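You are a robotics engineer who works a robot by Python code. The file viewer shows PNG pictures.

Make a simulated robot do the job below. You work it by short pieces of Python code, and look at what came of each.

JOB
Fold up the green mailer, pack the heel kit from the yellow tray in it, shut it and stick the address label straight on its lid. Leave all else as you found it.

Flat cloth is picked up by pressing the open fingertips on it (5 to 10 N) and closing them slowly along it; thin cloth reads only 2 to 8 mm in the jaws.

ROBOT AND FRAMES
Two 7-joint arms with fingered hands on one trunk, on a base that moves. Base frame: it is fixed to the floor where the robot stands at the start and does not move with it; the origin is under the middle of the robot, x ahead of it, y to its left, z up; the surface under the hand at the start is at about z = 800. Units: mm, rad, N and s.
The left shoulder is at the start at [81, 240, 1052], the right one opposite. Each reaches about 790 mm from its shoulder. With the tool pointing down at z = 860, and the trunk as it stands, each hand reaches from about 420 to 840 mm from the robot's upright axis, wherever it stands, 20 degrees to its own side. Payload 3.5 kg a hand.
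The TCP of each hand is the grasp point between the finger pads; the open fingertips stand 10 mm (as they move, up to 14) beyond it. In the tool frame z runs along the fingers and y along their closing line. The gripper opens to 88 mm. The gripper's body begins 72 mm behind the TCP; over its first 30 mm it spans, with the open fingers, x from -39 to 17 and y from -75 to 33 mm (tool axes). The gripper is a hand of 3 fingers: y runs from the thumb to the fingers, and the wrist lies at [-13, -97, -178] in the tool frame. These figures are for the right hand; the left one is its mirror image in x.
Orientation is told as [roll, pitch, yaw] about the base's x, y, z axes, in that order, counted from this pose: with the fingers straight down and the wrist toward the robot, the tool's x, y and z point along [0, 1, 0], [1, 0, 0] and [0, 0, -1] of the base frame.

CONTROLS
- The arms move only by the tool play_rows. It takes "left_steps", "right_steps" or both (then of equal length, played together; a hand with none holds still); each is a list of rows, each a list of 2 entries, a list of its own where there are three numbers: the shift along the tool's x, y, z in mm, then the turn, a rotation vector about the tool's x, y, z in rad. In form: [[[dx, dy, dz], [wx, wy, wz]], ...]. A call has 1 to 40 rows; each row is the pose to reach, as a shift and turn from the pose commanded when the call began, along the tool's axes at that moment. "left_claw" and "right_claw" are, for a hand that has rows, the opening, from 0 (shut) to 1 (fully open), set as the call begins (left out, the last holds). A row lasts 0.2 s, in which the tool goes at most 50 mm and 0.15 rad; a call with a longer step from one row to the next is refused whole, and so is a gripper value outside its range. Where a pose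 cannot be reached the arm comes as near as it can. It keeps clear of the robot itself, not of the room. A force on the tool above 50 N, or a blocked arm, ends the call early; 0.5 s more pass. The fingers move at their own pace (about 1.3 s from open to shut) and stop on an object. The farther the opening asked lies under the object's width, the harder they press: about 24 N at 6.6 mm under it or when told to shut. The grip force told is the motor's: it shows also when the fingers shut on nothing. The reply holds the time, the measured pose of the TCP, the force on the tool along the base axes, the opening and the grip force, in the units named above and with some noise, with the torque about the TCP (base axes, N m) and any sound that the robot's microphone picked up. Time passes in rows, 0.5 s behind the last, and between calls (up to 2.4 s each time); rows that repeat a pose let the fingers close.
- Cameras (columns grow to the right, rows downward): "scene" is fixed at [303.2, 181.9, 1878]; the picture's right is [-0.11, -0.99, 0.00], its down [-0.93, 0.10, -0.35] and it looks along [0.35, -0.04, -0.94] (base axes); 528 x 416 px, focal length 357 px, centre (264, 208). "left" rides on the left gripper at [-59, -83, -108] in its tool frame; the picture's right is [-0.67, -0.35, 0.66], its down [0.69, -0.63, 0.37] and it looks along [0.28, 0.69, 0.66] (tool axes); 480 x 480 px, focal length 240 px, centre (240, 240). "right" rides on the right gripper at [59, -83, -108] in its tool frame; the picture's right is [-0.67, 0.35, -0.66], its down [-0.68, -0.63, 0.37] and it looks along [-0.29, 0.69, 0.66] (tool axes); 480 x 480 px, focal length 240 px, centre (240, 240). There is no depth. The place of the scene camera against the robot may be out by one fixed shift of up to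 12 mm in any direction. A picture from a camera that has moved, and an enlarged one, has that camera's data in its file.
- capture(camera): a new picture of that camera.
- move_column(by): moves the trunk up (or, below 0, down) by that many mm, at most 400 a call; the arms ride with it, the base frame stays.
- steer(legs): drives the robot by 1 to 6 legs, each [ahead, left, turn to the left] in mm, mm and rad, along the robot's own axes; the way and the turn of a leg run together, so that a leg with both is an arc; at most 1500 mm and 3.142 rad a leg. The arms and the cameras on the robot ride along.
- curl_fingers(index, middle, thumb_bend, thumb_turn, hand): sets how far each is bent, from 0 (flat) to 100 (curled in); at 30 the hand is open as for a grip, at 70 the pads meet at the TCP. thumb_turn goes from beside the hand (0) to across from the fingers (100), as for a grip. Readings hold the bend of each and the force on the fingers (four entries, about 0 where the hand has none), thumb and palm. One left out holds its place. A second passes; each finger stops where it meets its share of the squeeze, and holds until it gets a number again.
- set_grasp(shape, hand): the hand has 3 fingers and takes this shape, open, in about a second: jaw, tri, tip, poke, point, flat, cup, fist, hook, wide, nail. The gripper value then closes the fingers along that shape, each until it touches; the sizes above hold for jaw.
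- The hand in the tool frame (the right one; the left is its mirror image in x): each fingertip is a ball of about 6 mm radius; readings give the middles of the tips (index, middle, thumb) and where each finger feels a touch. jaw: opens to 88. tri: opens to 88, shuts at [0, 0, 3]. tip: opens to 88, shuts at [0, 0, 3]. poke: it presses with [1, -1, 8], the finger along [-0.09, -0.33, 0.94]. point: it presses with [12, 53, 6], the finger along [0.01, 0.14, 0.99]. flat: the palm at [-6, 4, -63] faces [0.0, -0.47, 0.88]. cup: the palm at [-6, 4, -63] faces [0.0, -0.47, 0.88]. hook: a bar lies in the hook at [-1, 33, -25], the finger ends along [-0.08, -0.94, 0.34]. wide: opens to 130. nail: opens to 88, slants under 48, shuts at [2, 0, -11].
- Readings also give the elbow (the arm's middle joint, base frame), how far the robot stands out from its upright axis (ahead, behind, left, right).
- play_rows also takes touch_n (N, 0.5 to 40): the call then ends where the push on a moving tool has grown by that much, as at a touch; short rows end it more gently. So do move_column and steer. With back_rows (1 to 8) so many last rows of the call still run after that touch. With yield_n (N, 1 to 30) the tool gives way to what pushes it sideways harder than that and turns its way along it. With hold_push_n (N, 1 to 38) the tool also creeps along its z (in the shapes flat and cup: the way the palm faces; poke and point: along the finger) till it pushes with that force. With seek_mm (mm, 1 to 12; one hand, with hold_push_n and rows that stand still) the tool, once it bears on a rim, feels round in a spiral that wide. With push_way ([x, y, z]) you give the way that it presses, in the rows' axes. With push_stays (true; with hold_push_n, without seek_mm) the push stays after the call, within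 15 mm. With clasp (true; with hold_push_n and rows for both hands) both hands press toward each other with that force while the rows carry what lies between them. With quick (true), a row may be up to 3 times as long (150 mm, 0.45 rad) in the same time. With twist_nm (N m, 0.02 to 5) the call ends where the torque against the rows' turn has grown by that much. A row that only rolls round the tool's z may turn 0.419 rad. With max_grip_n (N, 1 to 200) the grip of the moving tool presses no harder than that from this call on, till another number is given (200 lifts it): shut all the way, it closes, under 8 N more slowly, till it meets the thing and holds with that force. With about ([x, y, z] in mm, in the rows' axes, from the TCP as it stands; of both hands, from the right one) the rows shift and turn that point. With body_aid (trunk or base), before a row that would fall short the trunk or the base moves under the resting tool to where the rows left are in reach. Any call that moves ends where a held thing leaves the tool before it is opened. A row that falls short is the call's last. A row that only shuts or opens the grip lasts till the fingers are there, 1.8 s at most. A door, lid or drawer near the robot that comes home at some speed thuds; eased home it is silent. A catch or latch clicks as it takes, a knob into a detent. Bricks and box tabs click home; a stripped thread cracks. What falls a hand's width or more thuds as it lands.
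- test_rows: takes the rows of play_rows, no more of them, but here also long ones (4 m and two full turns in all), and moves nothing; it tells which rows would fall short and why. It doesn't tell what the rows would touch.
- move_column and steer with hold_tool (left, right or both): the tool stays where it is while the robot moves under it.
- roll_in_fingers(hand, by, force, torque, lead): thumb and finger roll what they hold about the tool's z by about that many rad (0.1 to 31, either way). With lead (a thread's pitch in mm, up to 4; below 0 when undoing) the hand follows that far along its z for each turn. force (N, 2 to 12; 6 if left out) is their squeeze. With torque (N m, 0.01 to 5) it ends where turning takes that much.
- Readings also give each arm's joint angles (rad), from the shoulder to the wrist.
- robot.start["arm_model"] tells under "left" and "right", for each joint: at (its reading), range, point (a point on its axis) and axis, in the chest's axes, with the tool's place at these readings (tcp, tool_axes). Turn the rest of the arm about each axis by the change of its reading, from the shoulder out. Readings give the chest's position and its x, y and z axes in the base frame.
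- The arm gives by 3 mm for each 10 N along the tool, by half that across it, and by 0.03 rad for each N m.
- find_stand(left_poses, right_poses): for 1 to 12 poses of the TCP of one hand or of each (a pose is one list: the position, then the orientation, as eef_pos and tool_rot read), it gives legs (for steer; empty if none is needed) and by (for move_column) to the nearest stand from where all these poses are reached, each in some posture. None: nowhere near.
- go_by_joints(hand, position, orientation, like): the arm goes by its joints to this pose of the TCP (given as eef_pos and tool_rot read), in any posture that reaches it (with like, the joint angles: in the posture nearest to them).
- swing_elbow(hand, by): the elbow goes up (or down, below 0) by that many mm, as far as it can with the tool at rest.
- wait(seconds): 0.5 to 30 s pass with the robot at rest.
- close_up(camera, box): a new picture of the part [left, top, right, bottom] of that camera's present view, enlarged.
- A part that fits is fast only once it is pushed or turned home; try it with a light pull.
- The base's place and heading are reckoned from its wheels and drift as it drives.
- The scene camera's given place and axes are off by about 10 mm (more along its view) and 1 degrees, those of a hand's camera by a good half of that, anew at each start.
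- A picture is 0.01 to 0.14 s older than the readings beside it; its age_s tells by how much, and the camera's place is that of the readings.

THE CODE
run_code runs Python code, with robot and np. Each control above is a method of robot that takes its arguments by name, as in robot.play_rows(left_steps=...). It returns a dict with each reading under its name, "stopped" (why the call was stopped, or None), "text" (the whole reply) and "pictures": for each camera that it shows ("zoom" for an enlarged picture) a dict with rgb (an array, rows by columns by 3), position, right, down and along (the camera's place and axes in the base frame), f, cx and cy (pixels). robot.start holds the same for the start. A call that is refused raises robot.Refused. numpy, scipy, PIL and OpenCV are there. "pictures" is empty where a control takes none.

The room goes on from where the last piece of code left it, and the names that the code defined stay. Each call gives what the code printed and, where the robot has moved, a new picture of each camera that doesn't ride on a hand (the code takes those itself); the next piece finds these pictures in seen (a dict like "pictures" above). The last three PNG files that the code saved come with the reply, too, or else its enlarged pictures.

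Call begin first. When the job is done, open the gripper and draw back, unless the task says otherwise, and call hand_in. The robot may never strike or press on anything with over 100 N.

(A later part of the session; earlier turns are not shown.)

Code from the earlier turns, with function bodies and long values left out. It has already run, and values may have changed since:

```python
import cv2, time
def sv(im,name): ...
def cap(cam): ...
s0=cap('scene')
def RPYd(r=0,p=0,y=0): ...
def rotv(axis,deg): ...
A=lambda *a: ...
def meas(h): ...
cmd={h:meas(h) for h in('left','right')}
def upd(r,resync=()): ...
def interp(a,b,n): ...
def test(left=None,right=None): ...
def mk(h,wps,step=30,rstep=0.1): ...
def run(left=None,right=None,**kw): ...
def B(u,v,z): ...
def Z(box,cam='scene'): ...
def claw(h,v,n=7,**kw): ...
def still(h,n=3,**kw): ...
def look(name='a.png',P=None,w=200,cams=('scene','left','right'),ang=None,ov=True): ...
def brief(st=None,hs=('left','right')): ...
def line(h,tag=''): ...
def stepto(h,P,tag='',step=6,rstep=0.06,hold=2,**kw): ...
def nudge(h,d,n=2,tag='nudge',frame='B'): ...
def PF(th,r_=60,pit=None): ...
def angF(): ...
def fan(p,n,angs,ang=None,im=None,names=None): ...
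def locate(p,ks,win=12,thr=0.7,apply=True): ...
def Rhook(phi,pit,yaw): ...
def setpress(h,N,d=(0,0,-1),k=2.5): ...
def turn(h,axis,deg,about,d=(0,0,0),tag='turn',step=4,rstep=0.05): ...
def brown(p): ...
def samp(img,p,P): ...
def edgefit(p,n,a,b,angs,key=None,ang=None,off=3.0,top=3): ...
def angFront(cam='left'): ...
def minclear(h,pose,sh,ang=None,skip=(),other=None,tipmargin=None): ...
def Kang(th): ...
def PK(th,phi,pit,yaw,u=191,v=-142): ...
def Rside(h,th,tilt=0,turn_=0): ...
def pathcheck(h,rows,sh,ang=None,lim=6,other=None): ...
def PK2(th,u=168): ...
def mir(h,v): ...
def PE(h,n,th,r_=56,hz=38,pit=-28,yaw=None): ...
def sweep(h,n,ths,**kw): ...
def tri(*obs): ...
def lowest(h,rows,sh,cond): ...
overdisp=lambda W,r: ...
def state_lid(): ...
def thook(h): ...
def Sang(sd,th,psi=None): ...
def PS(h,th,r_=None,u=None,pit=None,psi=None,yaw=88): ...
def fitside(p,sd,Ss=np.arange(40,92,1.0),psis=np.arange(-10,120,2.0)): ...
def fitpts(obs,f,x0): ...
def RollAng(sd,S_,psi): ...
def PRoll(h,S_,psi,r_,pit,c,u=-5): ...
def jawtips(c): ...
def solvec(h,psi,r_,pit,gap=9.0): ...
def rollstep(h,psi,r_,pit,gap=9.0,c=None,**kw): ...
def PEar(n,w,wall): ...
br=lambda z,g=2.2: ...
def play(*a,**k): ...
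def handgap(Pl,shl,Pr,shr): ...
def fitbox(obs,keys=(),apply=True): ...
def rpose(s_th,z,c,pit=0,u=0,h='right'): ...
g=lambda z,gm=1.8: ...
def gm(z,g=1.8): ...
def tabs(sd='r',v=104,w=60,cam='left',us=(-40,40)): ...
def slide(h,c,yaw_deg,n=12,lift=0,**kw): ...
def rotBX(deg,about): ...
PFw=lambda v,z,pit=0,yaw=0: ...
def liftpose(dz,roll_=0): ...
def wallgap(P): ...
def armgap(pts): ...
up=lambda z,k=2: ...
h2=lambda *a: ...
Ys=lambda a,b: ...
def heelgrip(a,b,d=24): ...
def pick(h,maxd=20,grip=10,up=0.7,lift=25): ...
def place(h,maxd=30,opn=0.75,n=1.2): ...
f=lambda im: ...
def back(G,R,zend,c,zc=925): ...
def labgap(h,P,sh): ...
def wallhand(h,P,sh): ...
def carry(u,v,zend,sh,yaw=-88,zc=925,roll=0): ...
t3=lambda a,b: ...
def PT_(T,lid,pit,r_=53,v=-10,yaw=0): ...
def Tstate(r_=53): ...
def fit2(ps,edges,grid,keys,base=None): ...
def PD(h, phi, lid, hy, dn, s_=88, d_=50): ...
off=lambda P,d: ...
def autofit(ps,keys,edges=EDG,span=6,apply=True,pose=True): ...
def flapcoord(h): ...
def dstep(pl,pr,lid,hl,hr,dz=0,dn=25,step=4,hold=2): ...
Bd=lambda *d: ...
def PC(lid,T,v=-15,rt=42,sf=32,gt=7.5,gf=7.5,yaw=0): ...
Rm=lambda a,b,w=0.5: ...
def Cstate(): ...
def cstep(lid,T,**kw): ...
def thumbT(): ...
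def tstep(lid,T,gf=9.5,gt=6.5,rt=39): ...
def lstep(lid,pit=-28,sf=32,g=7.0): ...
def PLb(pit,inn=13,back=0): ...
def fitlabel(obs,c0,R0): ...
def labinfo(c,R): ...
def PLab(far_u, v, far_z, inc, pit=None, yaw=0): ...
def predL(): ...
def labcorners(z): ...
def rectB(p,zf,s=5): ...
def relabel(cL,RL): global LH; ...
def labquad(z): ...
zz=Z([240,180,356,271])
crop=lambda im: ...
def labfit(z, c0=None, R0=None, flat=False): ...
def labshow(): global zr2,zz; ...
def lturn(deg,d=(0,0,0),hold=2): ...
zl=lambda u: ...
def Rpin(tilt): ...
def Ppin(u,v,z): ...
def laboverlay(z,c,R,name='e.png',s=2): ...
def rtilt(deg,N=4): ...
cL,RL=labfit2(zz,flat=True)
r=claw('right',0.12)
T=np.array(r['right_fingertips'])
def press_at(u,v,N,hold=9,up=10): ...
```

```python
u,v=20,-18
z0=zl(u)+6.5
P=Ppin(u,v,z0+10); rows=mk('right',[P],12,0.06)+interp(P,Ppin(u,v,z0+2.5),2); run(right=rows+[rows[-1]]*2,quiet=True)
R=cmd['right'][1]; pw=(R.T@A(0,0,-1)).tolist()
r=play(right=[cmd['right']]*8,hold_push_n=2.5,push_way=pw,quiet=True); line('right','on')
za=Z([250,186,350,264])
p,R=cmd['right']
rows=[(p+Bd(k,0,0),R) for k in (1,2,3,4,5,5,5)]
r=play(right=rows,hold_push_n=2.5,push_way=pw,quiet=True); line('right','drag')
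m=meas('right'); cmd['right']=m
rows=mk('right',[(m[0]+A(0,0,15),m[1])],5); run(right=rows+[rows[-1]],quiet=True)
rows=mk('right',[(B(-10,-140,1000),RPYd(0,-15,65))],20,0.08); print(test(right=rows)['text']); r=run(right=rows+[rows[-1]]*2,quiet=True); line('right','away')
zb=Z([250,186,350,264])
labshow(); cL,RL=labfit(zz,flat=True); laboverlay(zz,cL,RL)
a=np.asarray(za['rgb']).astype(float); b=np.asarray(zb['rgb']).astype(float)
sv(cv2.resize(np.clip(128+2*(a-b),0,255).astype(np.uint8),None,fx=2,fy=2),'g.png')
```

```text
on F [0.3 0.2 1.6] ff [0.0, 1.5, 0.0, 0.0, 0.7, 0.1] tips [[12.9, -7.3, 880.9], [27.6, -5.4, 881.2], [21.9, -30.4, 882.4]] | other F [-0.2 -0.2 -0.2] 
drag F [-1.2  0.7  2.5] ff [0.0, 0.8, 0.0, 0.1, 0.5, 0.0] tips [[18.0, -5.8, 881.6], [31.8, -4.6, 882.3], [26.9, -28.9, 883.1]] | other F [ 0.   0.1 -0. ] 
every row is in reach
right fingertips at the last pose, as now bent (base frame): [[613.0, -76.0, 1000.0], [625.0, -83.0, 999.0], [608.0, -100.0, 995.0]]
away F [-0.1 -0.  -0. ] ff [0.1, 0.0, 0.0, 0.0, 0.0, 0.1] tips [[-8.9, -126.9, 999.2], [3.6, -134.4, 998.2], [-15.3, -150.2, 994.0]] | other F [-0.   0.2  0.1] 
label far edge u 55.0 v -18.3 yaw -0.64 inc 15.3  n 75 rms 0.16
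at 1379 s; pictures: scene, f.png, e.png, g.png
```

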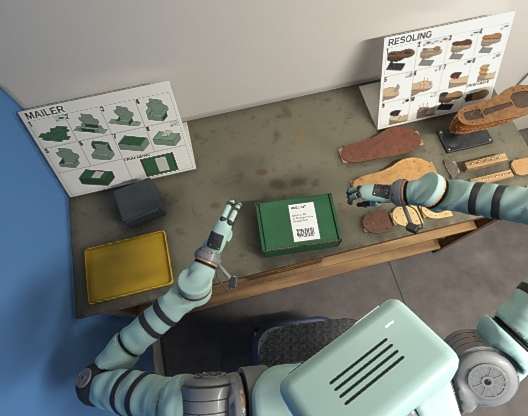

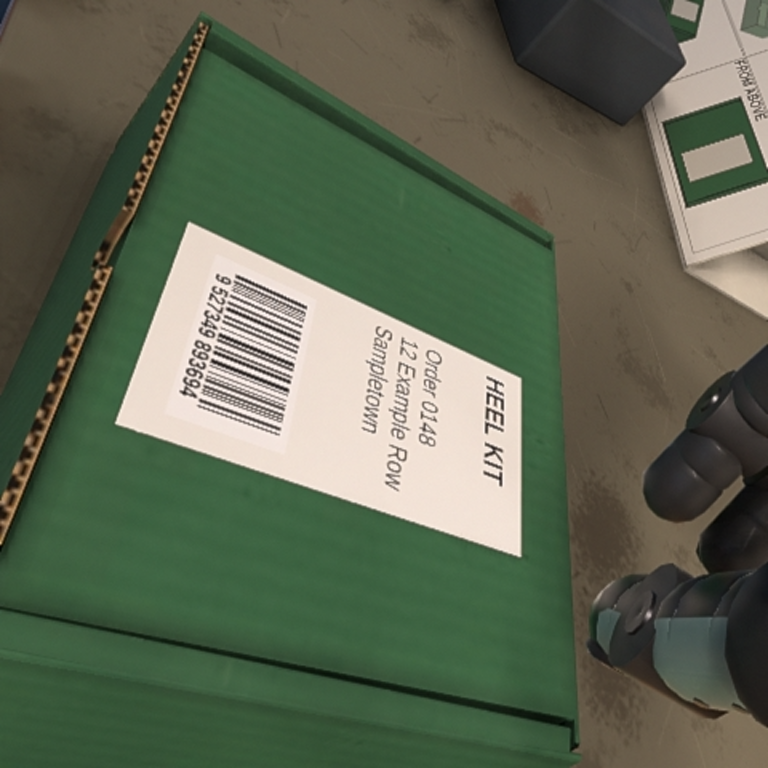

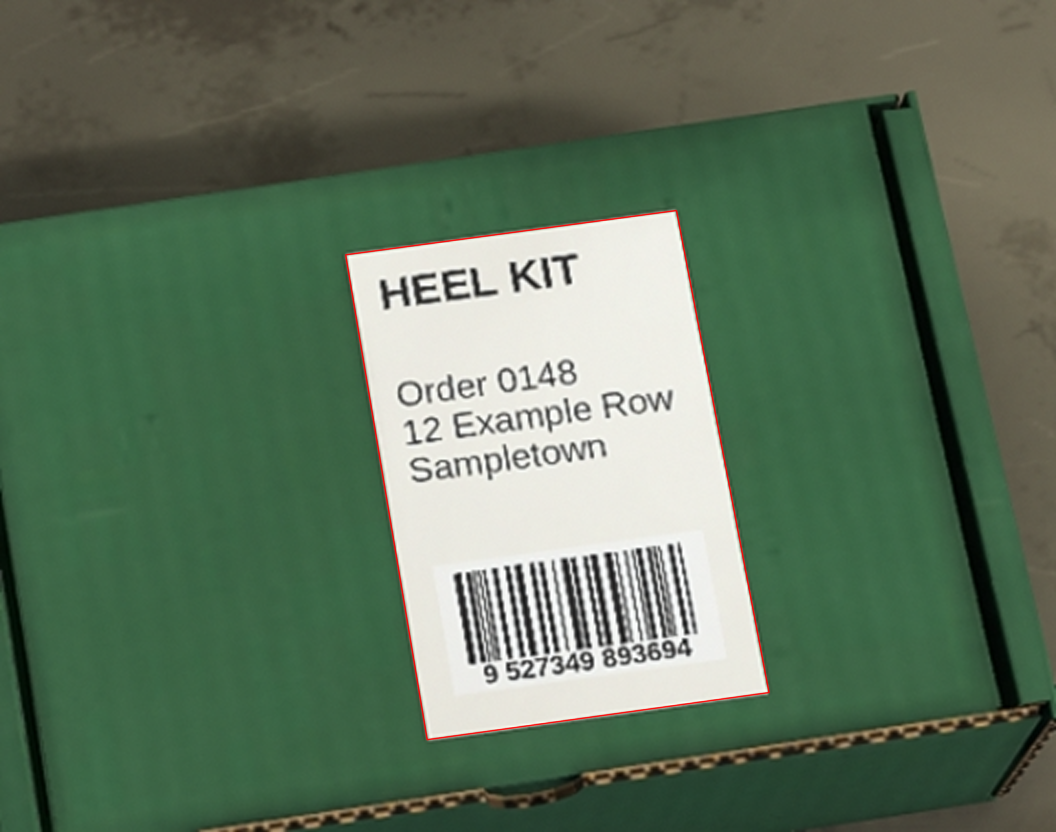

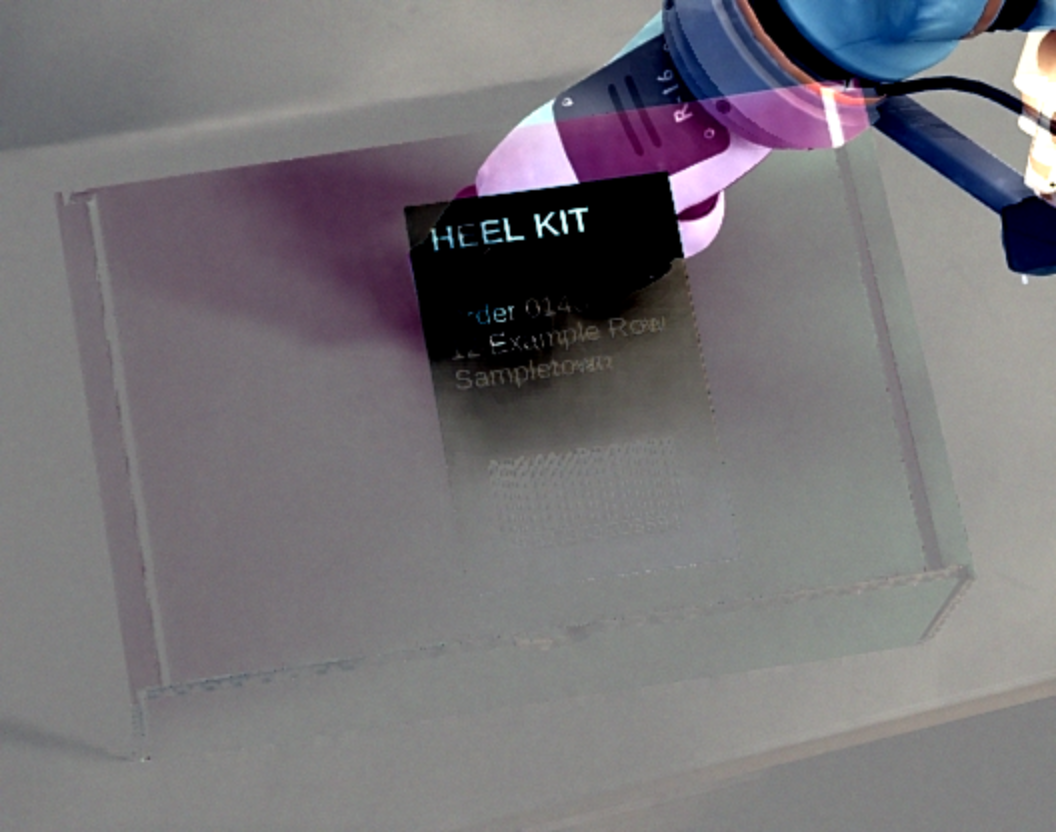

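```python
rows=mk('right',[(B(-70,-170,1060),RPYd(0,-25,55))],20,0.08); t=test(right=rows)['text']; print(t)
if 'every row' in t: r=run(right=rows+[rows[-1]]*2,quiet=True); line('right','away')
r=claw('right',1.0); r=claw('left',1.0)
r=upd(robot.wait(seconds=10)); print(r.get('heard'), r['left_elbow'], r['right_elbow'])
now=cap('scene')
a=np.asarray(s0['rgb']).astype(np.uint8); b=np.asarray(now['rgb']).astype(np.uint8)
sv(cv2.resize(np.vstack([a[:330],b[:330]]),None,fx=2,fy=2,interpolation=cv2.INTER_CUBIC),'e.png')
sv(cv2.resize(np.clip(128+2*(b.astype(float)-a),0,255).astype(np.uint8),None,fx=2,fy=2,interpolation=cv2.INTER_CUBIC),'f.png')
zb=Z([245,180,355,266]); sv(cv2.resize(np.asarray(zb['rgb']).astype(np.uint8),None,fx=2,fy=2,interpolation=cv2.INTER_CUBIC),'g.png')
```

```text
every row is in reach
right fingertips at the last pose, as now bent (base frame): [[557.0, -108.0, 1063.0], [568.0, -117.0, 1062.0], [548.0, -129.0, 1054.0]]
away F [ 0.  -0.5  0.1] ff [0.0, 0.0, 0.0, 0.0, 0.0, 0.0] tips [[-66.3, -156.6, 1062.5], [-55.2, -166.1, 1061.4], [-76.0, -177.5, 1053.5]] | other F [ 0.3 -0.1  0.1] 
right claw 1.0 [[4.8, 48.9, 1.7], [-9.0, 50.4, 3.0], [0.1, -51.0, 1.5]] [31.0, 30.0, 34.0, 97.0] 82.6 0.1
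left claw 1.0 [[-5.4, 49.3, 1.6], [10.2, 49.7, 2.5], [-0.3, -49.9, 1.4]] [30.0, 30.0, 30.0, 97.0] 87.4 0.1
None [253.1, 554.8, 1023.4] [292.9, -450.0, 1316.6]
at 1400 s; pictures: scene, e.png, f.png, g.png
```

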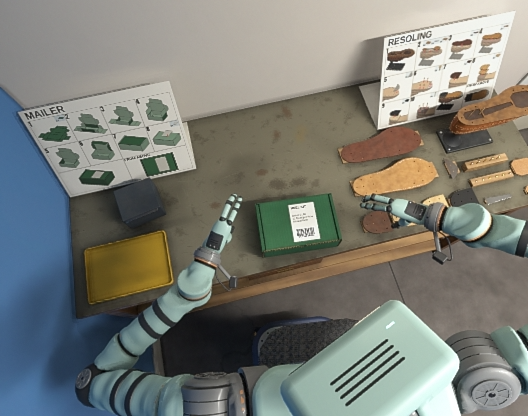

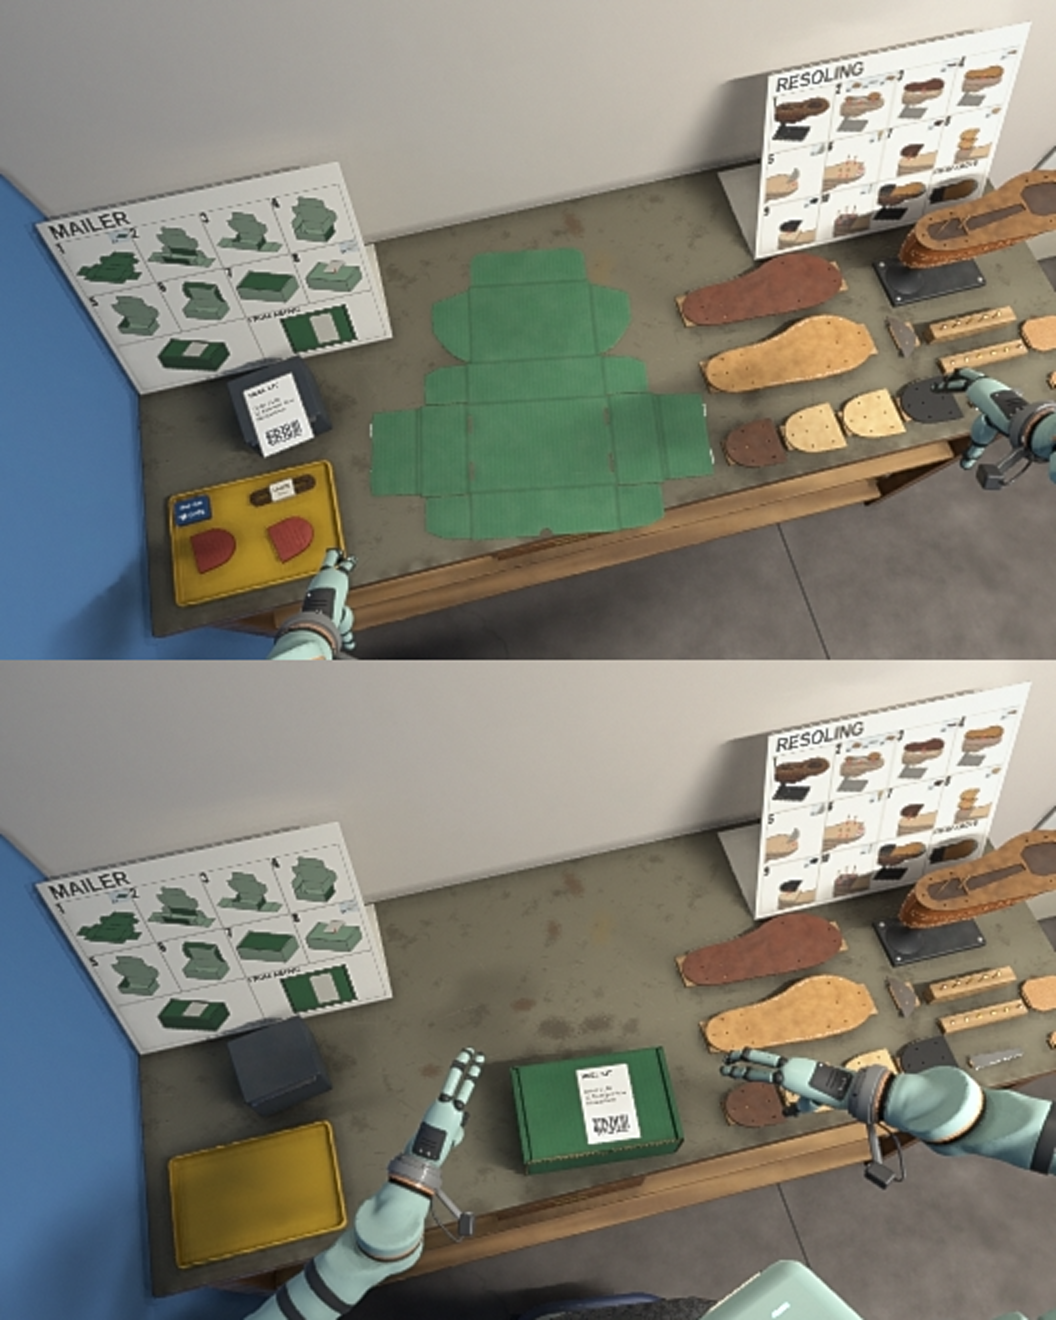

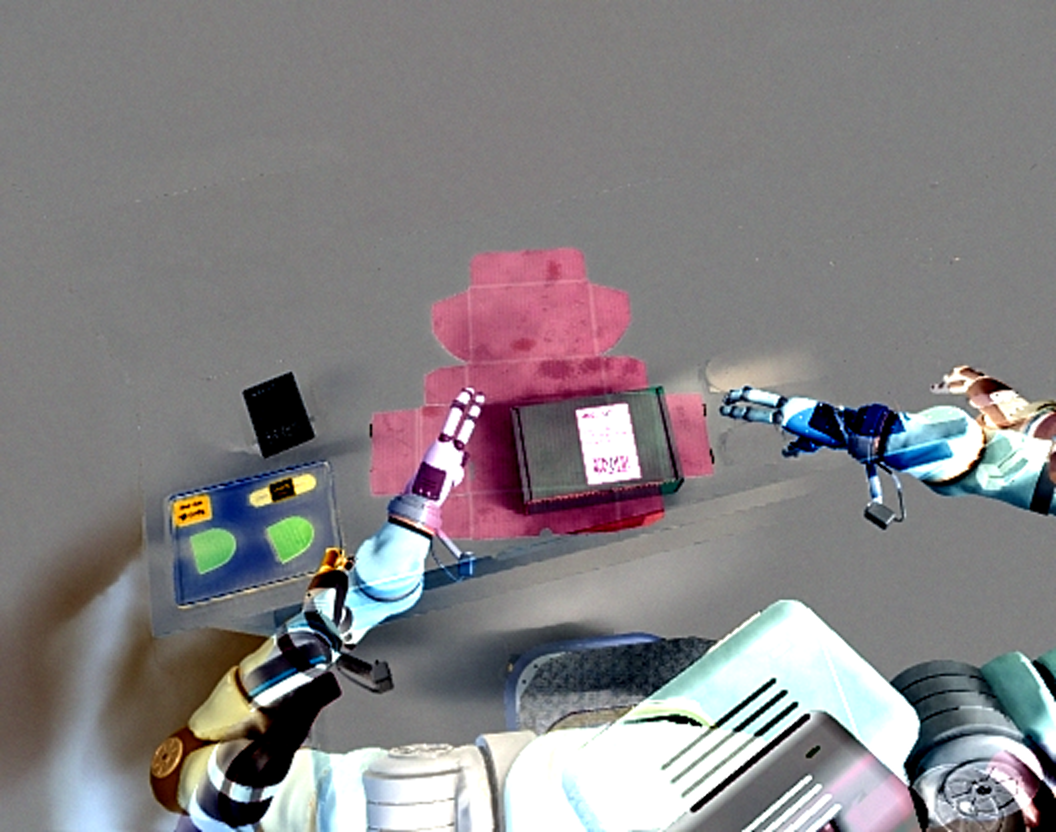

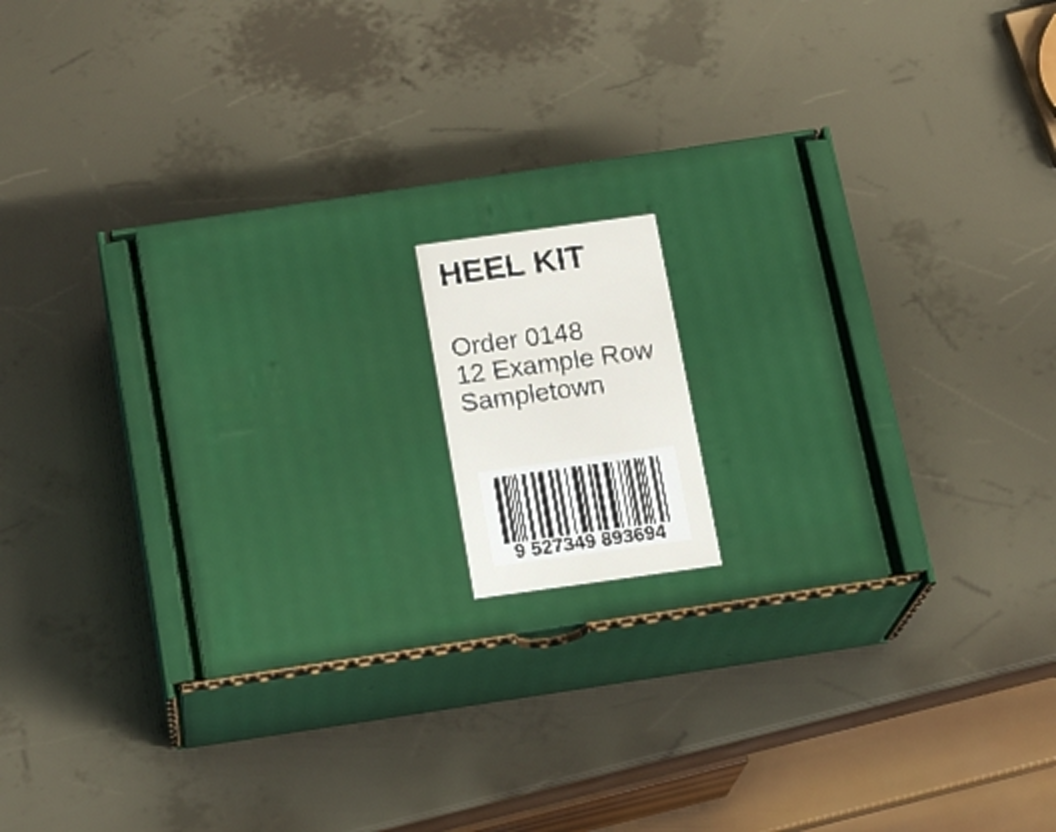

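Request:
hand_in()

```text
Handed in.
```

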